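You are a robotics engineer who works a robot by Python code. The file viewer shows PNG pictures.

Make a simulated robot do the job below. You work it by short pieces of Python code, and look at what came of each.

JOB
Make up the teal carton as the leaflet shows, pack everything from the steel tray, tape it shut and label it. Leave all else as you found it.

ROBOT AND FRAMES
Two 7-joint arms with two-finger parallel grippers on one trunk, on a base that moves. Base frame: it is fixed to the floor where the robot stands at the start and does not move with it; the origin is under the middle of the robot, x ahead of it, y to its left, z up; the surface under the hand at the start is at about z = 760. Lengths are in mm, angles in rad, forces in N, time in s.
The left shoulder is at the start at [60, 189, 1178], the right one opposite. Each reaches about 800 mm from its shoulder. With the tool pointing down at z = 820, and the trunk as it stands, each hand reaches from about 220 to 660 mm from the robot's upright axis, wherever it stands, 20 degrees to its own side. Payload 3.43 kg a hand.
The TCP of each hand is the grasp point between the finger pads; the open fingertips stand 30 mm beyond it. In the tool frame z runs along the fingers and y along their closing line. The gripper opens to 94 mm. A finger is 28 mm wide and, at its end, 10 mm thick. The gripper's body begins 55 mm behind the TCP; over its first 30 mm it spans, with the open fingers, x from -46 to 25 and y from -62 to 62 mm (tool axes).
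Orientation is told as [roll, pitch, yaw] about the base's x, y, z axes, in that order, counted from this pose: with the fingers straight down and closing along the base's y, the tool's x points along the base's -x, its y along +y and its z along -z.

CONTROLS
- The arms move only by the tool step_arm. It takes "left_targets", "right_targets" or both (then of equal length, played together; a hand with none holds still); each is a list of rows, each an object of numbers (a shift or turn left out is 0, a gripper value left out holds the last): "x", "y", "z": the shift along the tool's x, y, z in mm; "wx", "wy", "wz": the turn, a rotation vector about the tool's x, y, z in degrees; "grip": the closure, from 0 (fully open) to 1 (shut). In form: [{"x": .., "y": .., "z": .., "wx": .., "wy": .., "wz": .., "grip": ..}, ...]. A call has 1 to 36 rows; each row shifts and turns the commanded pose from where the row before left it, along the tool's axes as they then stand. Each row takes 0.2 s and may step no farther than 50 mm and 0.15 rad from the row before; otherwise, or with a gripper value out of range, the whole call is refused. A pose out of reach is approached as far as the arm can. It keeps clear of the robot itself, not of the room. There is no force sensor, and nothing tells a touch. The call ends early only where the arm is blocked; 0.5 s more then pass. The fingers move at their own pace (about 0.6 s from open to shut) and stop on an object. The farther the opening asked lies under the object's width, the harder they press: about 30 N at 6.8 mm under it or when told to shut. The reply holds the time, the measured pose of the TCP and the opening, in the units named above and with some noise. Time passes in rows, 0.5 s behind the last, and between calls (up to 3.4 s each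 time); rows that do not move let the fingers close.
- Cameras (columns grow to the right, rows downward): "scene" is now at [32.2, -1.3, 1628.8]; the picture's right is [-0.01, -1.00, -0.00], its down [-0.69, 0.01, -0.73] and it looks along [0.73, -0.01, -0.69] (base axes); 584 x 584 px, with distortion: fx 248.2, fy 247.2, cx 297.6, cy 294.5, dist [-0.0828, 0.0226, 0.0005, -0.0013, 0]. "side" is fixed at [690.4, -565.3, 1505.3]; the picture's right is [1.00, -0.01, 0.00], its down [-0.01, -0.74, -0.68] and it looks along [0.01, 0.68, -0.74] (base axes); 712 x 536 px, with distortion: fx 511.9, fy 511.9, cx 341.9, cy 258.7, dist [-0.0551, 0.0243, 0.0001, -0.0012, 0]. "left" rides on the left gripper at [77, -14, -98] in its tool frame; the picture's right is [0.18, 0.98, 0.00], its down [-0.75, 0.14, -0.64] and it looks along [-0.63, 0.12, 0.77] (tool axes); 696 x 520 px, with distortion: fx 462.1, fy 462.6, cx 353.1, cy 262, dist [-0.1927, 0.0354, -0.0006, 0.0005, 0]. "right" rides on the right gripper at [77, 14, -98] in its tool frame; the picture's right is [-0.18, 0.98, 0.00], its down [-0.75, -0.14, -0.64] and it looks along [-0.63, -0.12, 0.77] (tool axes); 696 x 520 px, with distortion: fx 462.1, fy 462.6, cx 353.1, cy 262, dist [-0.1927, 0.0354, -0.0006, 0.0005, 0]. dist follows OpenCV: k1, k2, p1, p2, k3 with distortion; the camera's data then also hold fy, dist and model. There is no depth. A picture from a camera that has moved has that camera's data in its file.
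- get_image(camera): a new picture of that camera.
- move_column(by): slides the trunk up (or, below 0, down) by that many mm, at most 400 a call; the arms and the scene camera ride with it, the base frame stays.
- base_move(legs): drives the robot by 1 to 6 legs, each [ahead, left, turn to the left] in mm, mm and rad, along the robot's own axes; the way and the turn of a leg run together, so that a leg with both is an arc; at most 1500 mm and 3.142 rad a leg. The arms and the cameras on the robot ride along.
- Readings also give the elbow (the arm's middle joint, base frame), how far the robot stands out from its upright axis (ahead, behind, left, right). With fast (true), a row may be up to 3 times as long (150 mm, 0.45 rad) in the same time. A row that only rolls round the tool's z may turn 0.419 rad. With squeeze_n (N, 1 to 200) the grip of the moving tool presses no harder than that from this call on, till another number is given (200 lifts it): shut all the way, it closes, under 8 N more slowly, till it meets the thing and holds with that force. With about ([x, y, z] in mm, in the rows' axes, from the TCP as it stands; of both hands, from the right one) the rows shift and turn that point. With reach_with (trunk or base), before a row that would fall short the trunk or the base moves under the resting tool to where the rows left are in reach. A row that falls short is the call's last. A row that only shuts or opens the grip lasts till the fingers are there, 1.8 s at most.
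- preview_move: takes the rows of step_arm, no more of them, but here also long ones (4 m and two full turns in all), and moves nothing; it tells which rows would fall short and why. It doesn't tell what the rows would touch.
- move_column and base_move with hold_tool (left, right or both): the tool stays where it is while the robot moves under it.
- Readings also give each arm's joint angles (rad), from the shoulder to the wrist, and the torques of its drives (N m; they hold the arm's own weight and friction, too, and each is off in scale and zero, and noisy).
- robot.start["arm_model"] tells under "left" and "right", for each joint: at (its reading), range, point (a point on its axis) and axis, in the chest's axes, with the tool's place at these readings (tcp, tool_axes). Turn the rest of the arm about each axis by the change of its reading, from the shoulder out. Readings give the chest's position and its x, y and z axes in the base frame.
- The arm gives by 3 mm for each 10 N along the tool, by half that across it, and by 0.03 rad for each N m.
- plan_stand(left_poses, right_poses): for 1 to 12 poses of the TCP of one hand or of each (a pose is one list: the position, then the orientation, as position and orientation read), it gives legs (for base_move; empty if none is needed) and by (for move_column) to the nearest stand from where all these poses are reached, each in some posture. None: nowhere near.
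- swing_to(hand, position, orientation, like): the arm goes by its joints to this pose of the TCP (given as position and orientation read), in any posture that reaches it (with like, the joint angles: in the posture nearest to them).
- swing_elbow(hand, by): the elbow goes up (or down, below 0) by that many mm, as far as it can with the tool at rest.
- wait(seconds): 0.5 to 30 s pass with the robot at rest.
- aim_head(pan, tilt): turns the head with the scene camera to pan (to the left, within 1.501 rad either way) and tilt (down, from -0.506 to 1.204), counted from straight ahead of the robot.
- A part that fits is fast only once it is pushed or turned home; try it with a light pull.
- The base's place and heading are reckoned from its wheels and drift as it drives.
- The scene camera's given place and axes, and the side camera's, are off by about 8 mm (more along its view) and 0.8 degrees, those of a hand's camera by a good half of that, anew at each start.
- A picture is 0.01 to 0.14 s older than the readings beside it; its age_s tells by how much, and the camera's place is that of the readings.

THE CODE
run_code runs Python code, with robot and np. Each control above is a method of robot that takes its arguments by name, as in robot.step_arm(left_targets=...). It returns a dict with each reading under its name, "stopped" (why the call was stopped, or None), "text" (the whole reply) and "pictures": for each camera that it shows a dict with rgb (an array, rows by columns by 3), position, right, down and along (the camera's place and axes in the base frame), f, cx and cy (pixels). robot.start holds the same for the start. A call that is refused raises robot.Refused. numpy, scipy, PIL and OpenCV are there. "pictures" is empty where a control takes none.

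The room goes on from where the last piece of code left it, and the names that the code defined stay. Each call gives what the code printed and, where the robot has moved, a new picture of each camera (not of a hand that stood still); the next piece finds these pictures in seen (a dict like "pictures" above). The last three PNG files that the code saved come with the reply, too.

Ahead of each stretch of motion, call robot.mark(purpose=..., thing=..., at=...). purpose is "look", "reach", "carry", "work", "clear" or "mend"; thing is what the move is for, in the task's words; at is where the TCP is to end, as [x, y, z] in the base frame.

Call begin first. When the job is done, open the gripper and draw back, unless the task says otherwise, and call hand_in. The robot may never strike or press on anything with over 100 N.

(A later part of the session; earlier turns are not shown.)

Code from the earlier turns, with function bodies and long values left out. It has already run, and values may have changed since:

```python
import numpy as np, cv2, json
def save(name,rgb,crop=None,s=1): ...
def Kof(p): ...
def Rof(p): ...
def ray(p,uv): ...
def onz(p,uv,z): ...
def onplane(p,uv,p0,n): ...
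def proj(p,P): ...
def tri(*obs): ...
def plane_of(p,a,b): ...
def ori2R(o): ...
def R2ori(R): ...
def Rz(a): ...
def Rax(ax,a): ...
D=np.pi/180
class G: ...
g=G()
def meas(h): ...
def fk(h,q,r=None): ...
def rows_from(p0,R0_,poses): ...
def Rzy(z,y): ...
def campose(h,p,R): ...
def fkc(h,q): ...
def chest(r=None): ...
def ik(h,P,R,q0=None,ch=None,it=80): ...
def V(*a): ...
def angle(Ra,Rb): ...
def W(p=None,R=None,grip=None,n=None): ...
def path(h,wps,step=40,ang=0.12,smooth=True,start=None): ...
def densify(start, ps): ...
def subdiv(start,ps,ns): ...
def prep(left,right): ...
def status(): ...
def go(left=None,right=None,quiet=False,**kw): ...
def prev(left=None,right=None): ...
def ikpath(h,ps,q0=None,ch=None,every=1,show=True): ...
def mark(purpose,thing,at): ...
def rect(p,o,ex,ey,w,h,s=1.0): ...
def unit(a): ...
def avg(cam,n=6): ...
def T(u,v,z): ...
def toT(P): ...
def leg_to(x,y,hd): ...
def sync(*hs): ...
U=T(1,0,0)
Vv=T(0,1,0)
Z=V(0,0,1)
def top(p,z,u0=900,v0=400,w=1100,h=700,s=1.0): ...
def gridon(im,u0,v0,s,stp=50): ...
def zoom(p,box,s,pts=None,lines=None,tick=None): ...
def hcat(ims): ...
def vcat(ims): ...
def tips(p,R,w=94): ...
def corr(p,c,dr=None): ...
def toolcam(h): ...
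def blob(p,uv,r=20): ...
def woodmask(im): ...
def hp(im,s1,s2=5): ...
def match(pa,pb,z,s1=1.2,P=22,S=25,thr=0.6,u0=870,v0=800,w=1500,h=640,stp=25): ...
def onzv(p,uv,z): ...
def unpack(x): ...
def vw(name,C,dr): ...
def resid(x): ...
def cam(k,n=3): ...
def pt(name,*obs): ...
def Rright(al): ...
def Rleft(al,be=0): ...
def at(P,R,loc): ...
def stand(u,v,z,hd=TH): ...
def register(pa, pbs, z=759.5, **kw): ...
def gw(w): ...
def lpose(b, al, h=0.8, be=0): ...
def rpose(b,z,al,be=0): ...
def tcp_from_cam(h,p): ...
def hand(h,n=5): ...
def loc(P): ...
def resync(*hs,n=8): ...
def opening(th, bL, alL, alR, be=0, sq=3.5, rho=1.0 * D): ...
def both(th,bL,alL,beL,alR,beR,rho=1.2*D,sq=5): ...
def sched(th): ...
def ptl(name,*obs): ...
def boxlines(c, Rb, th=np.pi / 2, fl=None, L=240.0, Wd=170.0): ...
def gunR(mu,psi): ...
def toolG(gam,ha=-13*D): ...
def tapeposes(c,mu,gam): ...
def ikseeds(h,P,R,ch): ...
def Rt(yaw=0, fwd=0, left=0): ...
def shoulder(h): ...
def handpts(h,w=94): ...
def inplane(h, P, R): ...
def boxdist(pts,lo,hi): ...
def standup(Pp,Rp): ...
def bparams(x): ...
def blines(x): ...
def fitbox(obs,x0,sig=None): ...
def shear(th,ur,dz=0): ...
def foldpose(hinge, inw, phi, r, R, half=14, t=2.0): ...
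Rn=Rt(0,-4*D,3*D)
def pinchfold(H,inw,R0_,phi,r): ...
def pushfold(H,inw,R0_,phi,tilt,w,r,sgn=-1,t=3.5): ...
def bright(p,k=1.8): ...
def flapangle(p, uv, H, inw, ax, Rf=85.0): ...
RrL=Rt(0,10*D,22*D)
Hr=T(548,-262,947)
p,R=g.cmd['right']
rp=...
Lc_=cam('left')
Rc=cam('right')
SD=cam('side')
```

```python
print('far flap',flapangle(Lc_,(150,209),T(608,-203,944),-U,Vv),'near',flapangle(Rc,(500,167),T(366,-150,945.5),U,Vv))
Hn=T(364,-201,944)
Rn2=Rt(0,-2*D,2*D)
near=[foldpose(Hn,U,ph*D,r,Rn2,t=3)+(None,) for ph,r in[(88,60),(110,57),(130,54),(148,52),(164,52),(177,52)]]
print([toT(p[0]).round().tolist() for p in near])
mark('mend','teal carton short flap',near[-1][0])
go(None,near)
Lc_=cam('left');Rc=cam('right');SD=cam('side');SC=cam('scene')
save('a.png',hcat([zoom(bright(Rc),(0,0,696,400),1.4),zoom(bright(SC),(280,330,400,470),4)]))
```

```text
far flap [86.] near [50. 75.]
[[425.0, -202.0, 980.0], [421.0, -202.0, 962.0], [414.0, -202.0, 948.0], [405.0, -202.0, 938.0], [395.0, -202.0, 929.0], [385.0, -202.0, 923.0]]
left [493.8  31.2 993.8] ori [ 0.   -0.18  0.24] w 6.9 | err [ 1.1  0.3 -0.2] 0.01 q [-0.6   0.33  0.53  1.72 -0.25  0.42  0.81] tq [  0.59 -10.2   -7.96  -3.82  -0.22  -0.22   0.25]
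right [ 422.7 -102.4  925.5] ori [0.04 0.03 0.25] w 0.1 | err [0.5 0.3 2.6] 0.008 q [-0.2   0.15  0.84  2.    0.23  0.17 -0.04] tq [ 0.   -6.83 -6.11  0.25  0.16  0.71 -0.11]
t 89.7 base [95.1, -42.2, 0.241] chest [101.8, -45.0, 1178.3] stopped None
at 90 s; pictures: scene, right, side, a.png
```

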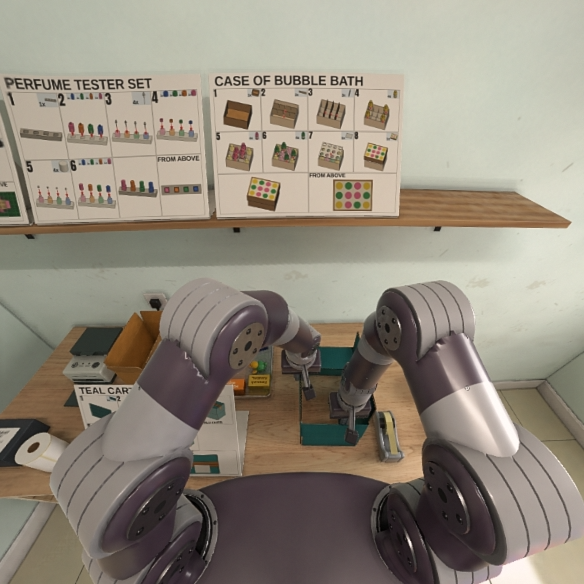

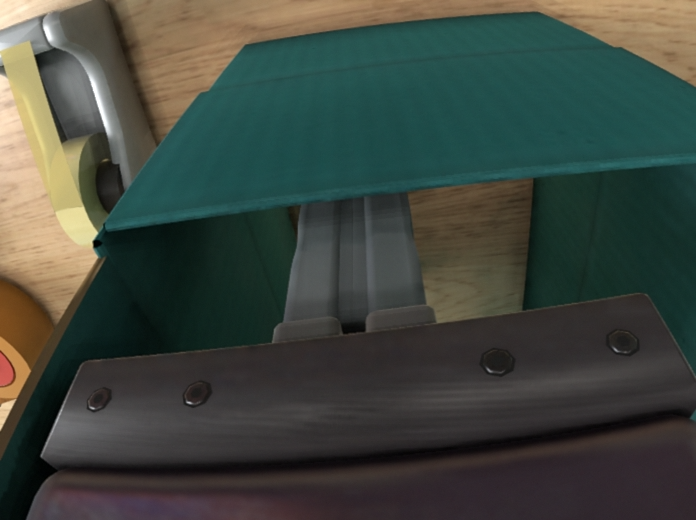

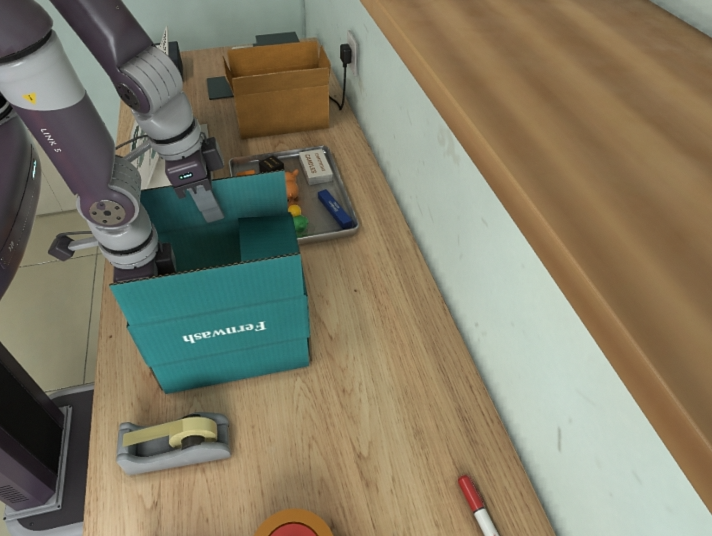

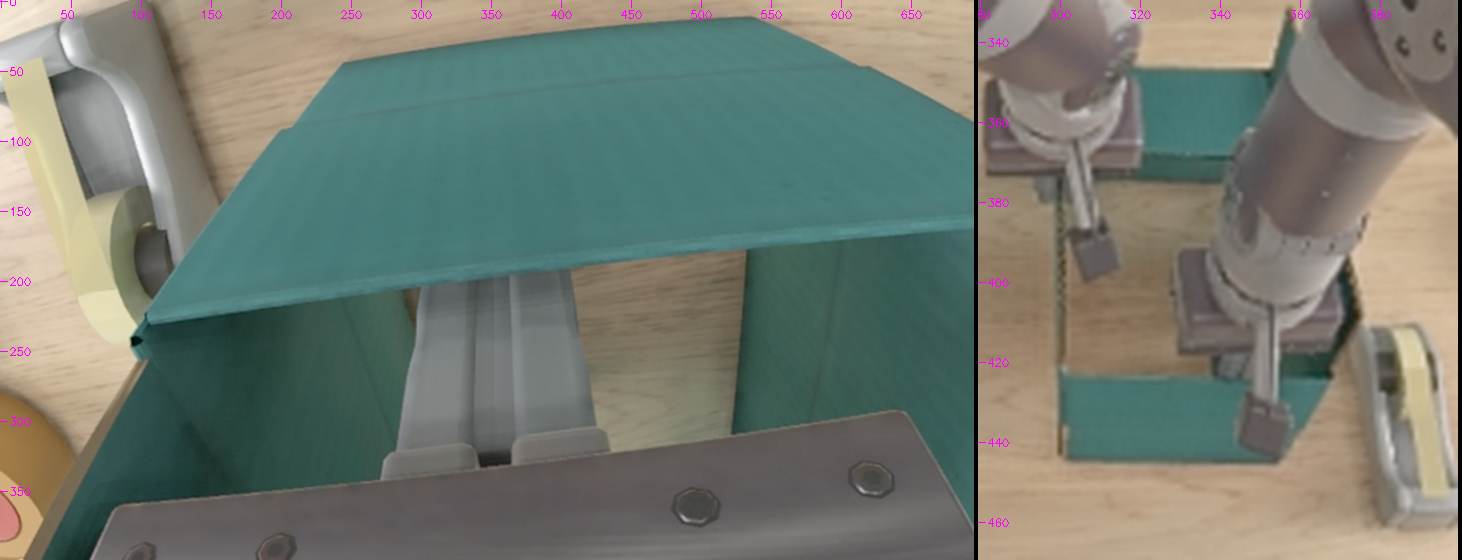

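```python
print('near wall top',toT(onz(Rc,(350,196),946)))
st0=foldpose(Hr,Vv,-14*D,62,RrL)
rp=path('right',[W(T(405,-202,938),n=1),W(T(424,-203,985),n=2),W(T(435,-215,1070),n=3),W(T(505,-292,1080),RrL,n=4),W(st0[0],n=3)])
mark('reach','teal carton long flap',rp[-1][0])
go(None,rp)
SD=cam('side');SC=cam('scene');Lc_=cam('left')
save('a.png',hcat([zoom(SD,(100,150,340,330),3.4),zoom(bright(SC),(280,310,400,480),4),zoom(bright(Lc_),(0,0,350,400),1.4)]))
```

```text
near wall top [ 359.65 -199.87  946.  ]
left [494.   32.2 994.9] ori [ 0.   -0.18  0.24] w 6.9 | err [1.3 1.3 0.9] 0.007 q [-0.6   0.33  0.53  1.72 -0.25  0.43  0.83] tq [-0.08 -9.75 -7.33 -2.72 -0.19 -0.01  0.11]
right [ 599.9 -160.1 1032.7] ori [ 0.39 -0.16  0.18] w 0.1 | err [ 0.6 -0.8  1.1] 0.003 q [ 0.32  0.28  0.56  1.64  0.66  0.72 -0.8 ] tq [ -0.17 -10.64  -9.74  -3.54   0.45  -0.07   0.  ]
t 92.9 base [95.1, -42.2, 0.241] chest [102.2, -45.3, 1178.4] stopped None
at 93 s; pictures: scene, right, side, a.png
```

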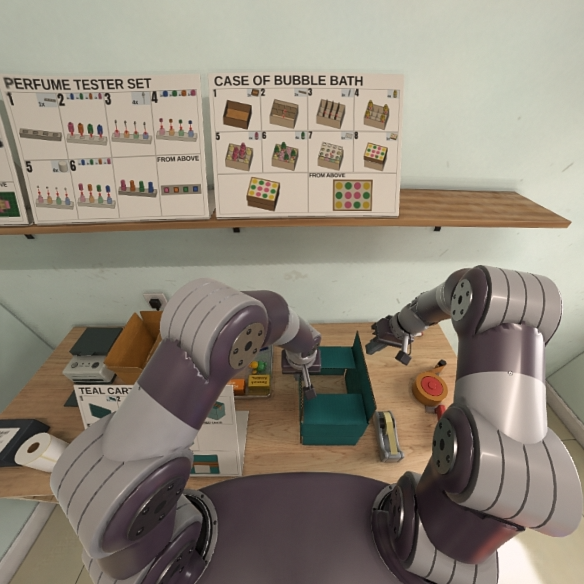

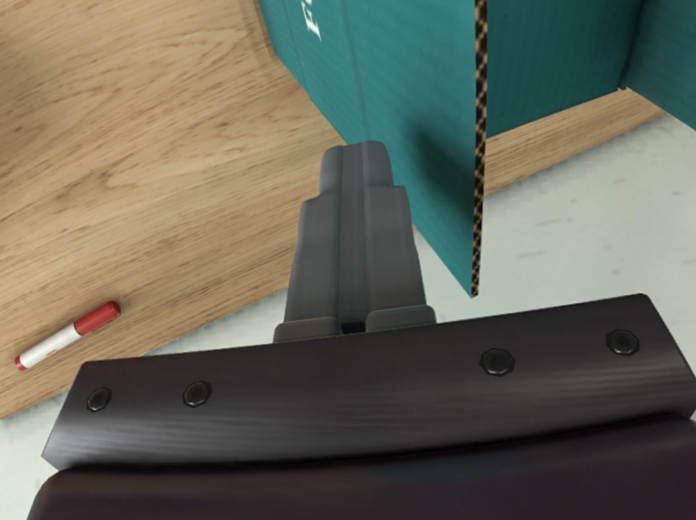

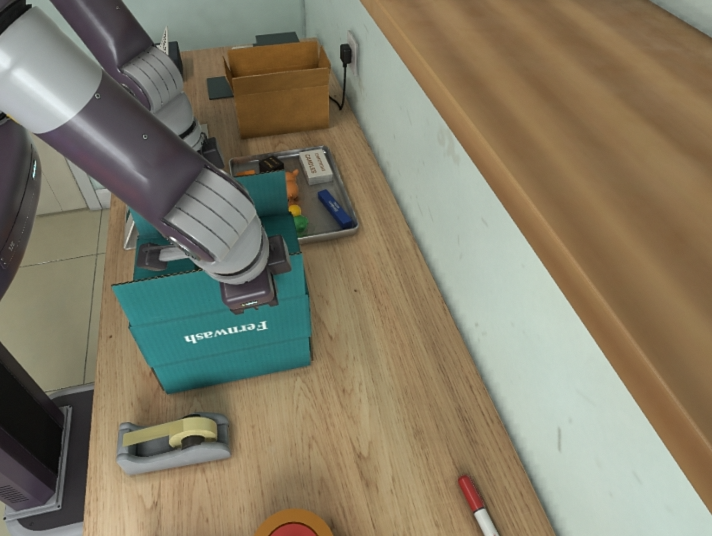

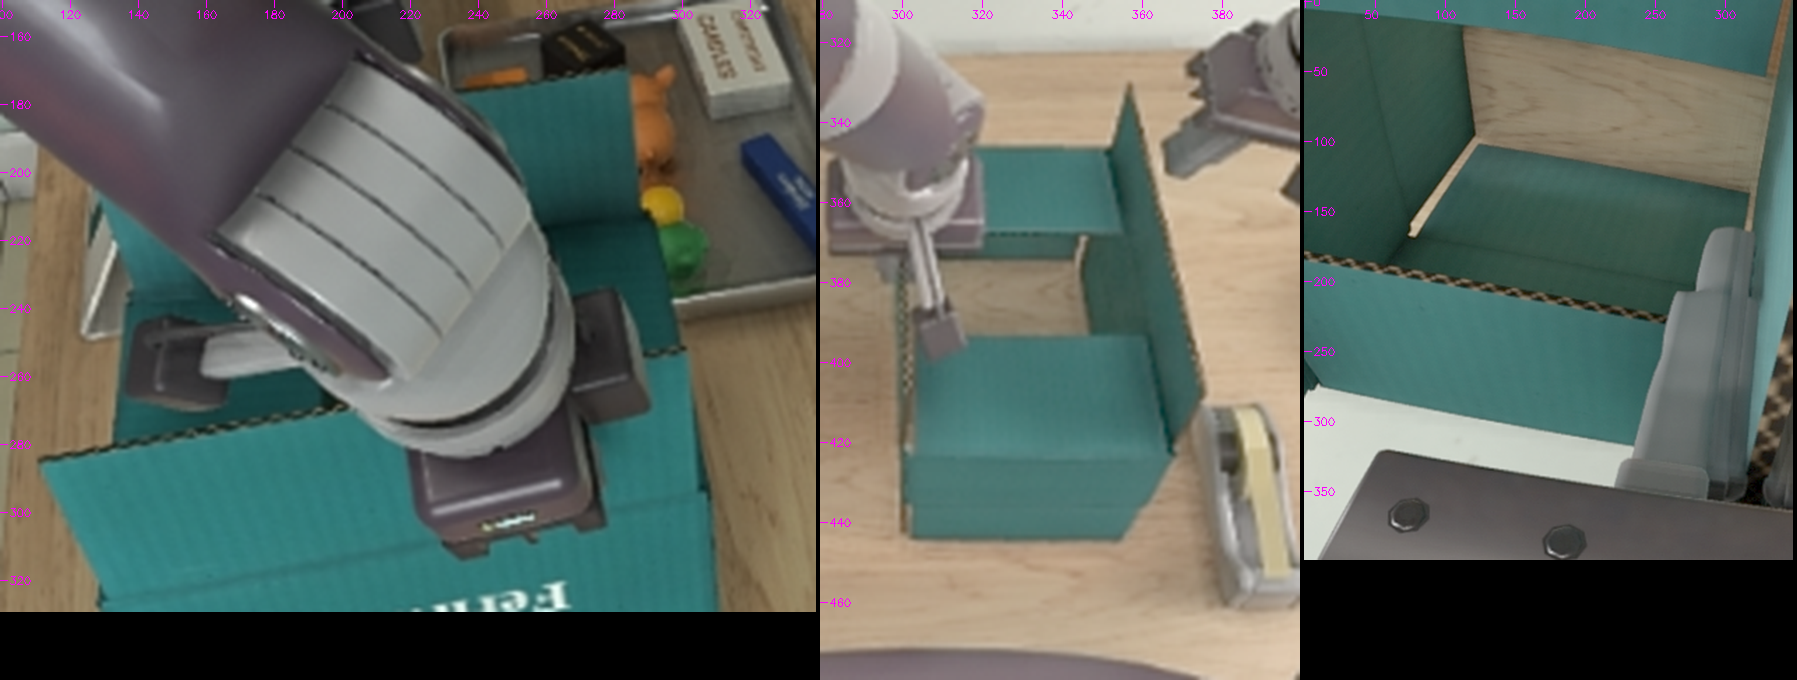

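```python
print('near',flapangle(Lc_,(200,34),T(366,-150,945.5),U,Vv))
rf=[foldpose(Hr,Vv,ph*D,r,RrL,t=2.5)+(None,) for ph,r in[(0,62),(13,62),(26,62),(39,61),(52,60),(66,58),(80,56),(90,55)]]
mark('work','teal carton long flap',rf[-1][0])
go(None,rf[:3])
```

```text
near [37.5 92. ]
left [494.1  33.4 995.6] ori [ 0.01 -0.18  0.25] w 6.9 | err [1.4 2.5 1.6] 0.01 q [-0.6   0.33  0.53  1.72 -0.27  0.43  0.84] tq [ -2.8  -10.15  -8.48  -4.46   0.31  -0.96  -0.04]
right [ 591.9 -118.9 1036.6] ori [ 0.38 -0.16  0.18] w 0.1 | err [ 3.3 -2.4  1.7] 0.005 q [ 0.2   0.24  0.56  1.68  0.68  0.67 -0.71] tq [-2.23 -9.46 -9.13 -3.21  1.04  0.91  0.02]
t 93.9 base [95.1, -42.2, 0.241] chest [102.2, -45.0, 1178.4] stopped None
at 94 s; pictures: scene, right, side
```

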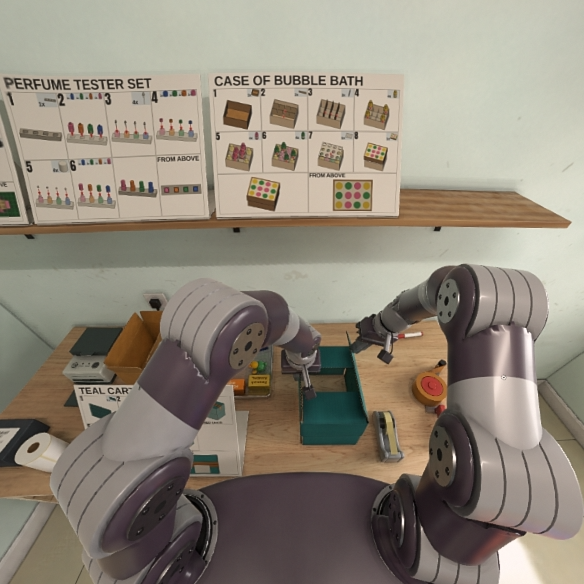

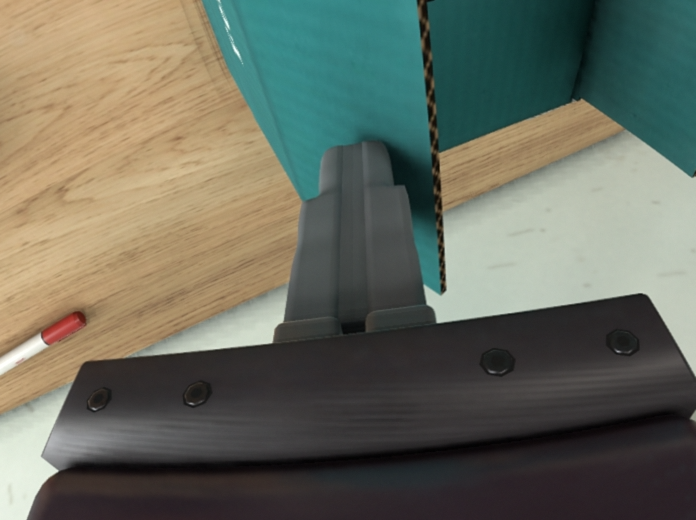

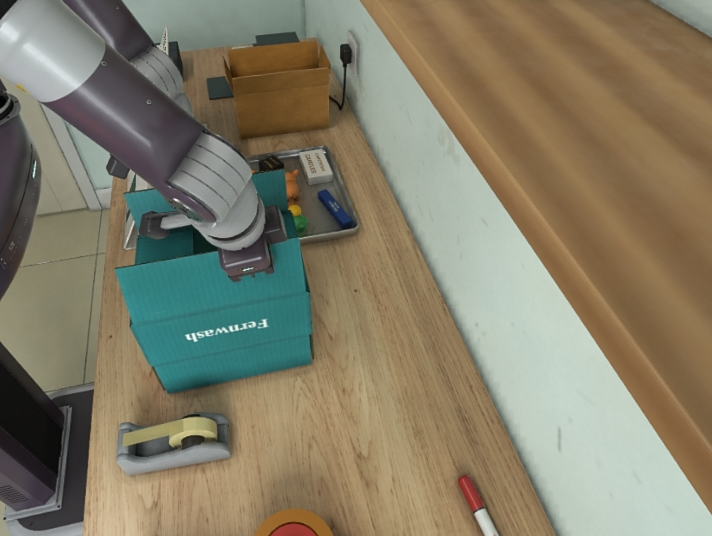

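```python
go(None,rf[3:4])
```

```text
left [494.1  33.3 995.6] ori [ 0.01 -0.18  0.25] w 6.9 | err [1.4 2.4 1.6] 0.01 q [-0.6   0.33  0.53  1.72 -0.27  0.43  0.84] tq [ -2.31 -10.39  -8.28  -4.52   0.14  -0.84  -0.08]
right [ 589.3 -105.5 1028.5] ori [ 0.38 -0.16  0.18] w 0.1 | err [ 4.  -2.3  0.7] 0.006 q [ 0.17  0.25  0.58  1.68  0.71  0.64 -0.72] tq [-3.12 -9.38 -8.1  -2.23  0.84  0.9   0.01]
t 94.6 base [95.1, -42.2, 0.241] chest [102.2, -45.0, 1178.4] stopped None
at 95 s; pictures: scene, right, side
```

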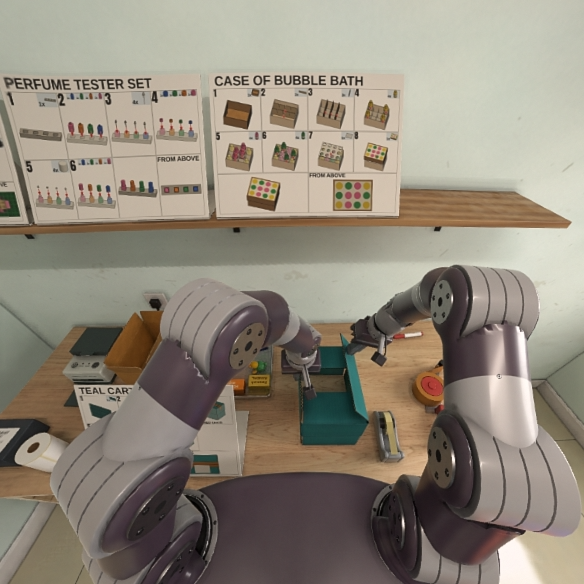

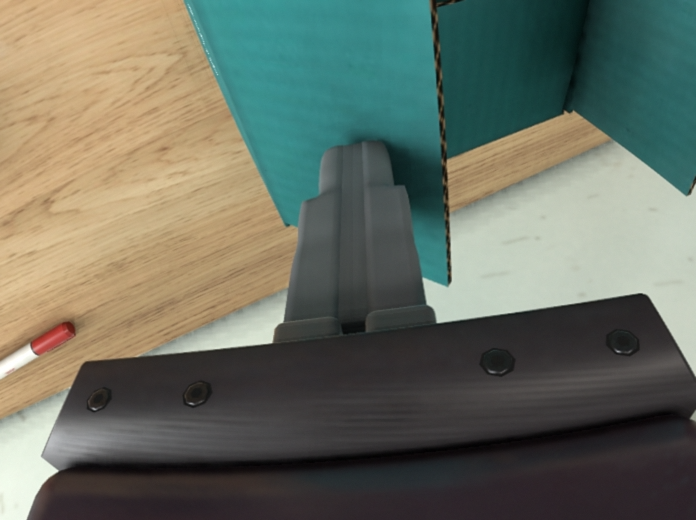

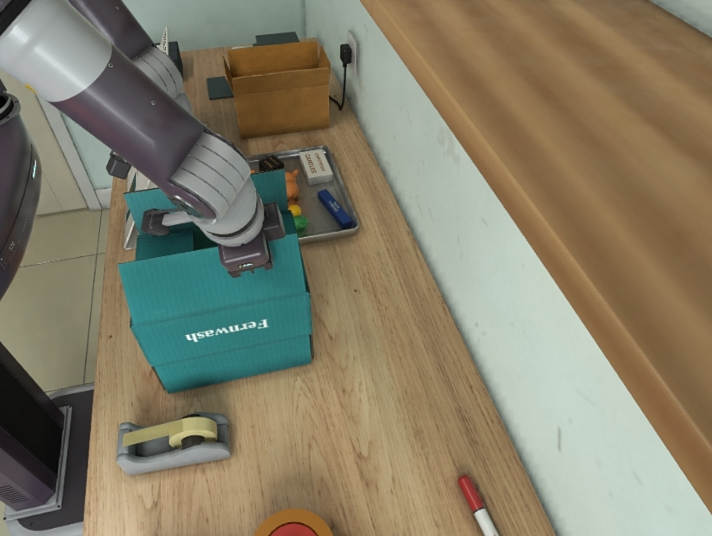

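```python
last=rf[-1]
go(None,rf[4:]+[(last[0]-3*Z,last[1],None)])
SD=cam('side');SC=cam('scene');Lc_=cam('left');Rc=cam('right')
save('a.png',hcat([zoom(SD,(100,150,340,410),3.),zoom(bright(SC),(280,310,400,480),4),zoom(bright(Lc_),(0,0,350,400),1.4)]))
```

```text
left [495.1  31.3 994.6] ori [ 0.   -0.18  0.25] w 6.9 | err [2.4 0.4 0.6] 0.007 q [-0.6   0.33  0.53  1.72 -0.25  0.43  0.83] tq [  0.14 -10.03  -7.54  -3.02  -0.34   0.07  -0.06]
right [581.  -80.4 983.7] ori [ 0.39 -0.16  0.18] w 0.1 | err [ 1.5 -0.5  3.8] 0.004 q [ 0.1   0.31  0.68  1.64  0.86  0.54 -0.83] tq [ 1.85 -7.62 -7.91 -2.73 -0.15 -0.64 -0.12]
t 96.1 base [95.0, -42.2, 0.241] chest [101.5, -44.9, 1178.3] stopped None
at 96 s; pictures: scene, right, side, a.png
```

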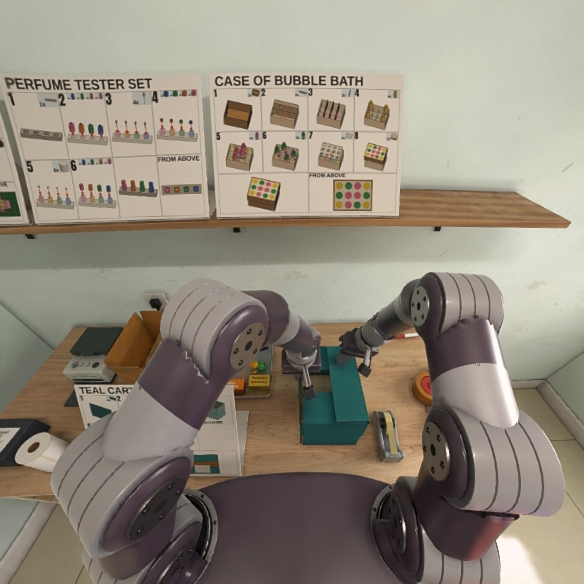

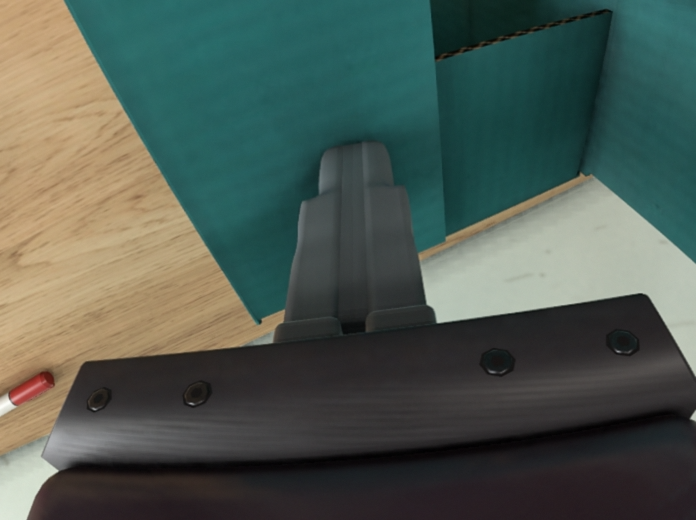

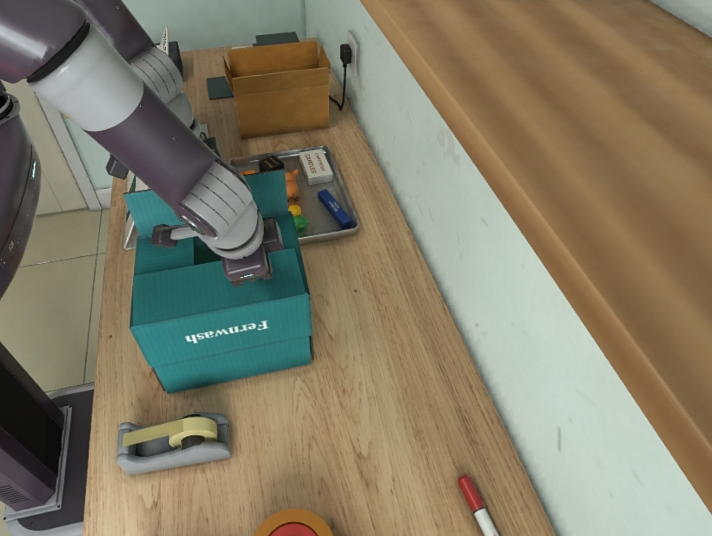

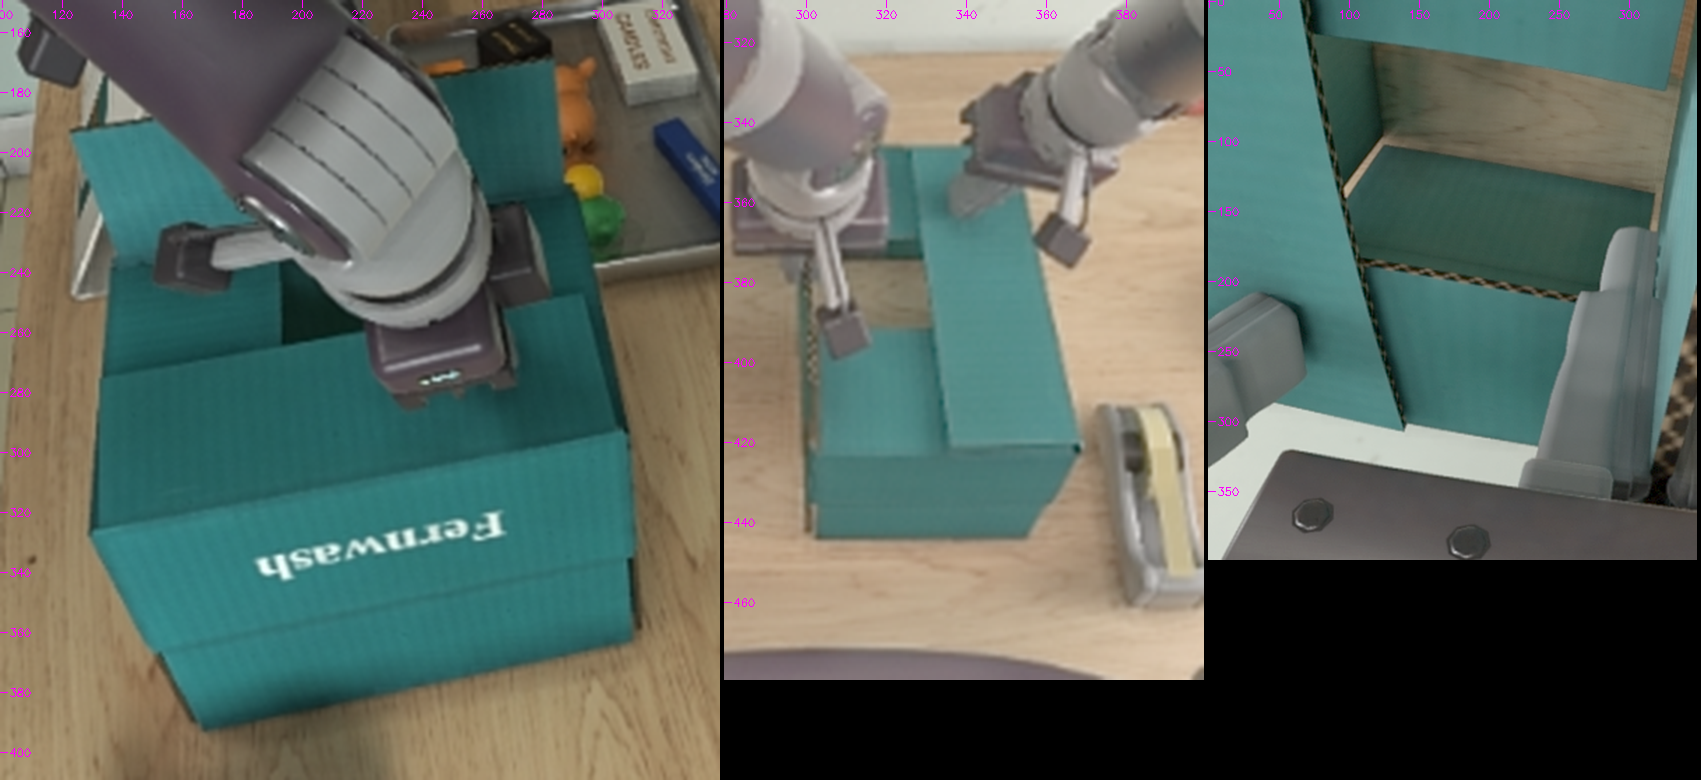

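```python
pt('seam far corner',(Lc_,(140,305)),(Rc,(446,240)),(SD,(293.5,247.5)))
pt('seam near corner',(SC,(336,421)),(SD,(134,275.5)))
pt('right hinge far',(Rc,(258,323)),(SD,(306,293)))
pt('left top far',(Rc,(592,175)),(SD,(288,210.5)))
pt('near right corner',(SC,(368,421)),(SD,(130,327.5)))
def padfold(H,inw,R,phi,w,r,sgn,t=2.5):
    d=np.cos(phi)*Z+np.sin(phi)*inw;n=np.sin(phi)*Z-np.cos(phi)*inw
    cs=[R@V(x,sgn*(w/2+y),30) for x in(-14,14) for y in(0,7)]
    a=R@V(0,sgn*w/2,30);low=min(c@n for c in cs)
    return H+r*d+(t+a@n-low)*n-a,R
Hl=T(424,-92,947.5);RlF=Rt(0,19*D);WL=40
lf=[padfold(Hl,-Vv,RlF,ph*D,WL,r,1)+(None,) for ph,r in[(-10,70),(2,72),(15,70),(28,68),(41,66),(54,65),(67,65),(80,65),(90,65)]]
print([toT(p[0]).round().tolist() for p in lf])
p,R=g.cmd['left']
ap=[(p,R,gw(WL))]+path('left',[W(lf[0][0],RlF,n=3)])
p,R=g.cmd['right'];rp=[(p-5*Z+1.5*Vv,R,None)]
prev(ap+lf[1:],rp);_=ikpath('left',ap+lf[1:],every=3)
from scipy.spatial.distance import cdist
def dense(h,w=20):
    s=1 if h=='right' else -1;y=max(47,w/2+15);P=[]
    P+=[(x,yy,z) for x in(-14,14) for yy in(-w/2-12,w/2+12) for z in(30,0,-30)]
    P+=[(x,yy,z) for x in(-46,-10,25) for yy in(-y,0,y) for z in(-55,-85)]
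    P+=[(x,14*s+yy,z) for x in(70,102) for yy in(-17,17) for z in(-92,-128)]
    P+=[(50*np.cos(a),50*np.sin(a),z) for a in np.arange(0,6.28,0.4) for z in range(-100,-260,-25)]
    return np.array(P,float)
def gap(l,r,wl=20,wr=20): return cdist(l[0]+dense('left',wl)@l[1].T,r[0]+dense('right',wr)@r[1].T).min()
print([round(gap(x,g.cmd['right'],40,0)) for x in lf])
```

```text
seam far corner [ 598.5 -175.3  952.8] [0.9, 0.8, 0.3]
seam near corner [ 367.4 -176.9  952.8] [0.5, 0.5]
right hinge far [ 601.1 -260.   947.9] [0.9, 0.9]
left top far [605.  -90.9 951.5] [0.2, 0.2]
near right corner [ 364.3 -261.7  946.4] [1.8, 1.8]
[[414.0, -97.0, 1044.0], [414.0, -112.0, 1048.0], [414.0, -127.0, 1044.0], [414.0, -140.0, 1038.0], [414.0, -151.0, 1029.0], [414.0, -161.0, 1019.0], [414.0, -169.0, 1007.0], [414.0, -175.0, 994.0], [414.0, -177.0, 983.0]]
12 rows: every row is in reach
0 [493.  31. 994.] [-0.61  0.33  0.53  1.71 -0.24  0.43  0.81] 0.0 0.0 elbow [ 295.   84. 1406.]
3 [ 425.    7. 1044.] [-0.82 -0.03  0.66  1.92 -0.62  0.43  1.37] 0.0 0.0 elbow [ 211.   88. 1445.]
6 [ 436.  -35. 1038.] [-0.91  0.08  0.64  1.8  -0.59  0.48  1.42] 0.0 0.0 elbow [ 226.   63. 1433.]
9 [ 443.  -64. 1007.] [-0.96  0.2   0.68  1.68 -0.64  0.47  1.52] 0.0 0.0 elbow [ 245.   37. 1409.]
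11 [445. -71. 983.] [-0.98  0.26  0.72  1.63 -0.69  0.44  1.59] 0.0 0.0 elbow [ 255.   24. 1392.]
[86, 73, 59, 45, 35, 26, 20, 13, 17]
at 96 s; pictures: scene, side
```

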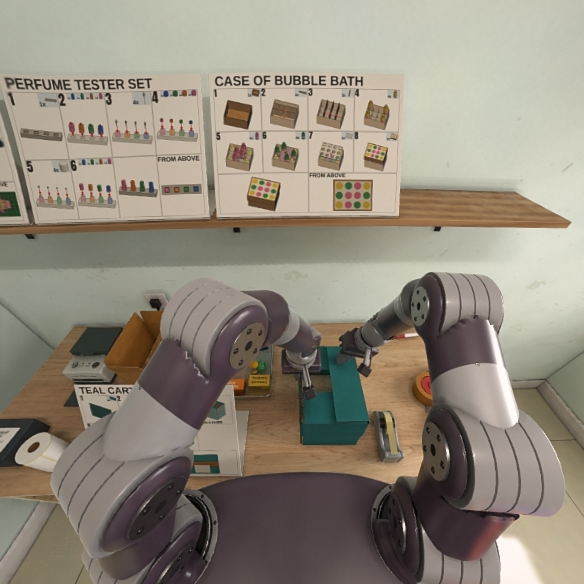

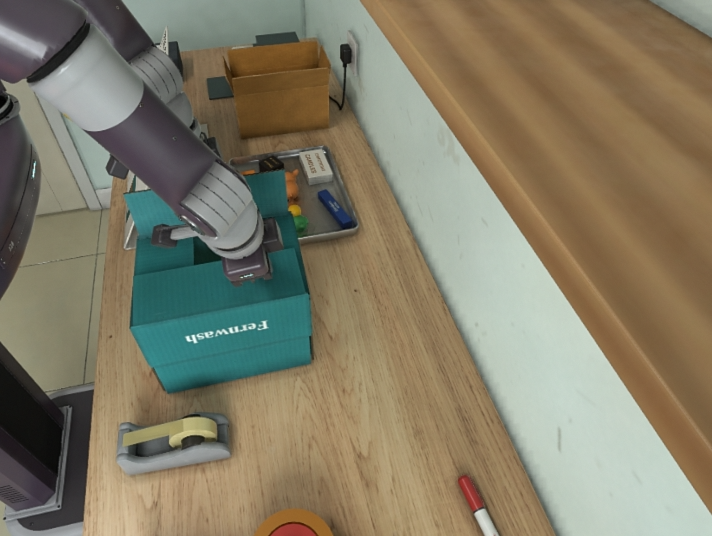

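```python
Rr2_=Rt(0,0,23*D)
rhold=foldpose(T(549,-262,947-7),Vv,90*D,55.5,Rr2_,t=2.5)
print(toT(rhold[0]),[round(gap(x,rhold,40,0)) for x in lf])
rp=path('right',[W(rhold[0],rhold[1],n=2)])
mark('work','teal carton long flap',lf[-1][0])
p,R=g.cmd['left']
go([(p,R,None)]*2+ap+lf[1:4],rp)
SD=cam('side');SC=cam('scene')
save('a.png',hcat([zoom(SD,(60,150,340,410),3.),zoom(bright(SC),(280,310,400,480),4)]))
```

```text
[ 549.   -218.22  974.02] [92, 80, 66, 52, 38, 24, 12, 13, 19]
left [ 436.5  -31.8 1038.9] ori [ 0.02 -0.33  0.24] w 41.0 | err [0.7 3.4 0.8] 0.016 q [-0.91  0.07  0.65  1.79 -0.59  0.5   1.41] tq [-2.07 -7.62 -8.49 -4.66  0.13 -1.07  0.05]
right [585.8 -81.9 978.5] ori [ 0.4  -0.    0.25] w 0.1 | err [ 0.3 -3.4  4.5] 0.006 q [ 0.11  0.48  0.54  1.54  0.62  0.73 -0.61] tq [-1.46 -8.65 -7.91 -2.22  0.57 -0.05  0.08]
t 98.5 base [95.1, -42.1, 0.241] chest [99.4, -45.3, 1178.9] stopped None
at 99 s; pictures: scene, right, left, side, a.png
```

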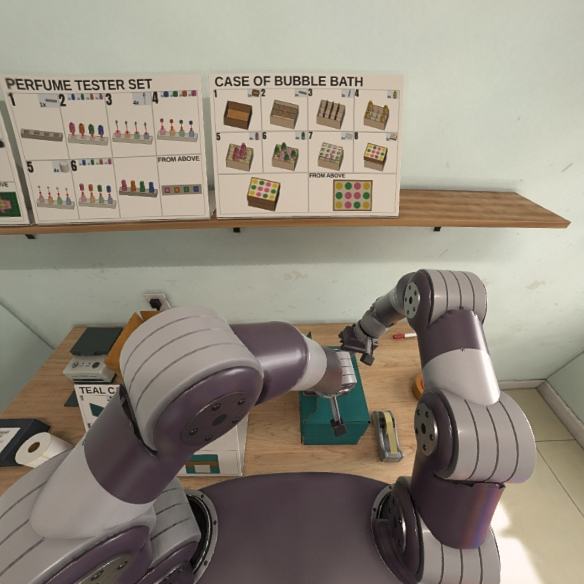

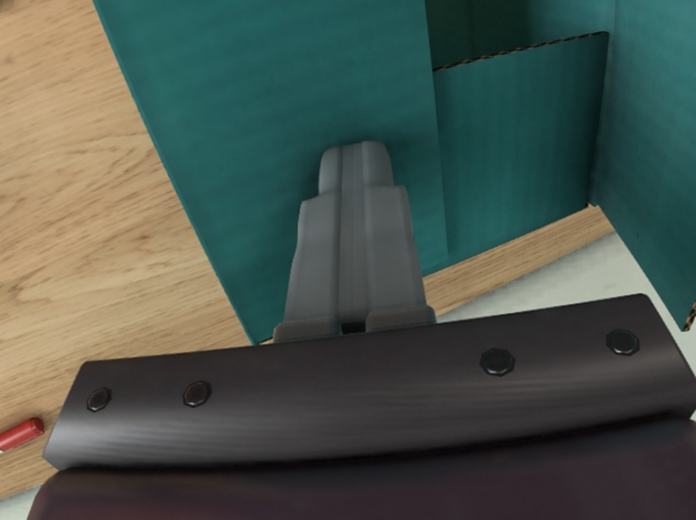

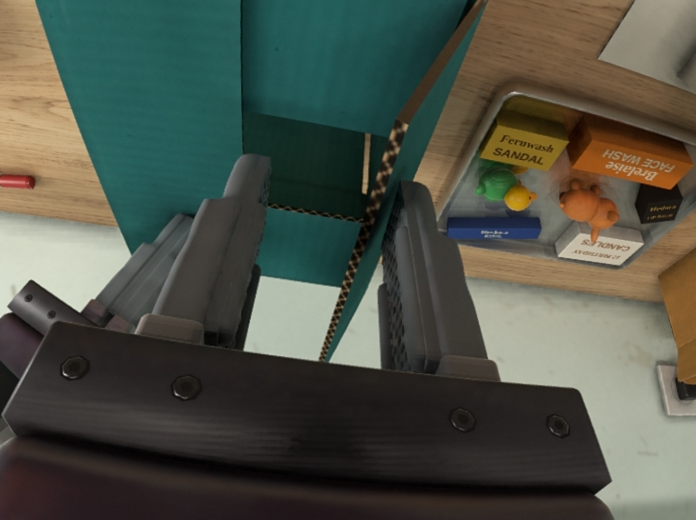

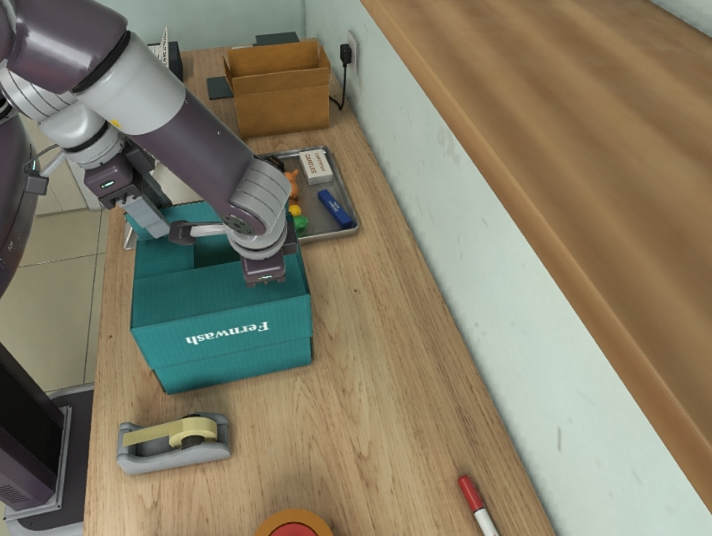

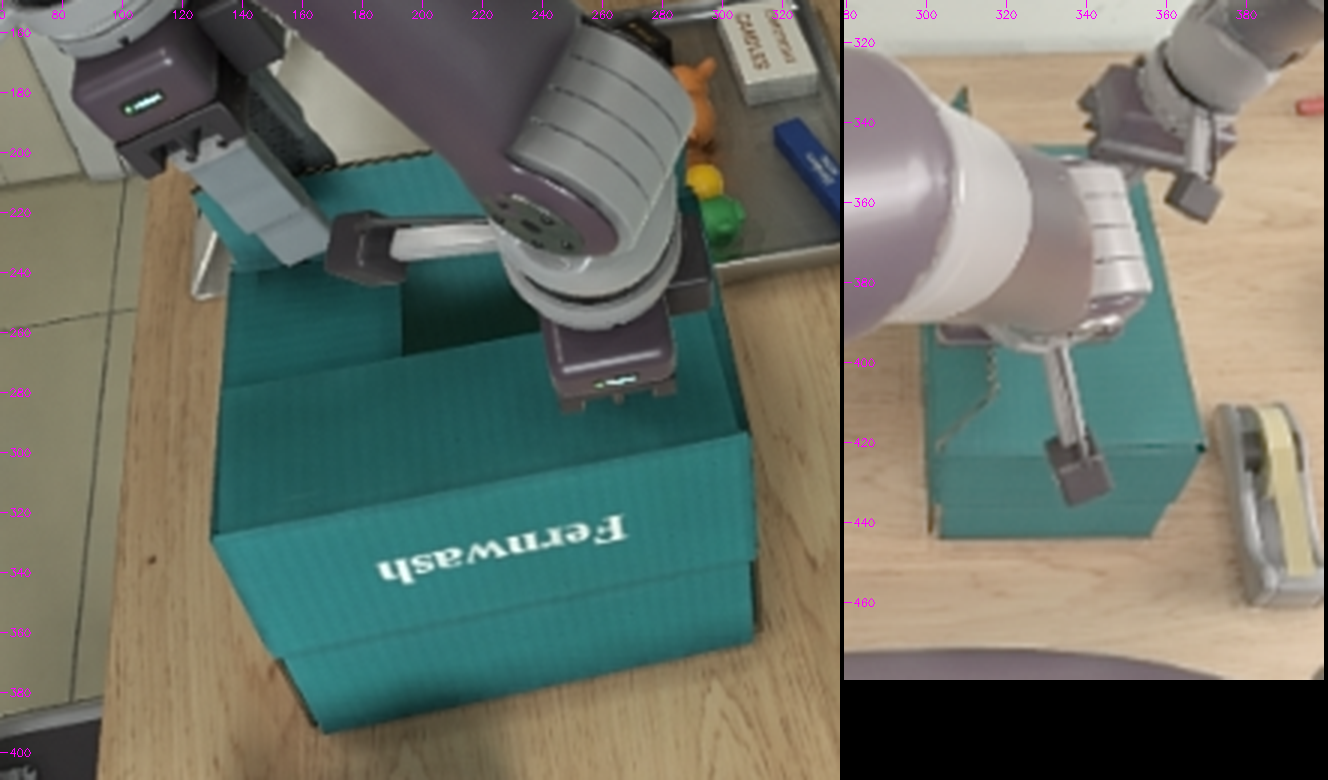

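```python
p,R=rhold;tip=p+30*R[:,2];R2_=Rz(14*D)@R;rhold2=(tip-30*R2_[:,2],R2_)
print([round(gap(x,rhold2,40,0)) for x in lf])
last=lf[-1]
mark('work','teal carton long flap',last[0])
go(lf[4:]+[(last[0]-6*Z,last[1],None)],path('right',[W(*rhold2,n=3)]))
SD=cam('side');SC=cam('scene');Lc_=cam('left');Rc=cam('right')
save('a.png',hcat([zoom(SD,(60,150,340,410),3.),zoom(bright(SC),(280,310,400,480),4)]))
```

```text
[115, 102, 88, 73, 59, 47, 37, 33, 36]
left [447.5 -71.4 980.9] ori [ 0.01 -0.34  0.24] w 39.8 | err [ 2.7 -0.2  4. ] 0.007 q [-0.97  0.26  0.74  1.6  -0.69  0.45  1.59] tq [-1.68 -6.32 -6.02 -2.84  0.22 -0.91  0.05]
right [588.6 -80.1 979.2] ori [0.4  0.   0.49] w 0.1 | err [ 0.4 -2.6  5.2] 0.004 q [ 0.09  0.55  0.5   1.46  0.51  0.85 -0.72] tq [-1.25 -9.68 -8.45 -3.23  0.59 -0.46 -0.08]
t 100.0 base [95.1, -42.2, 0.241] chest [99.0, -45.2, 1179.0] stopped None
at 100 s; pictures: scene, right, left, side, a.png
```

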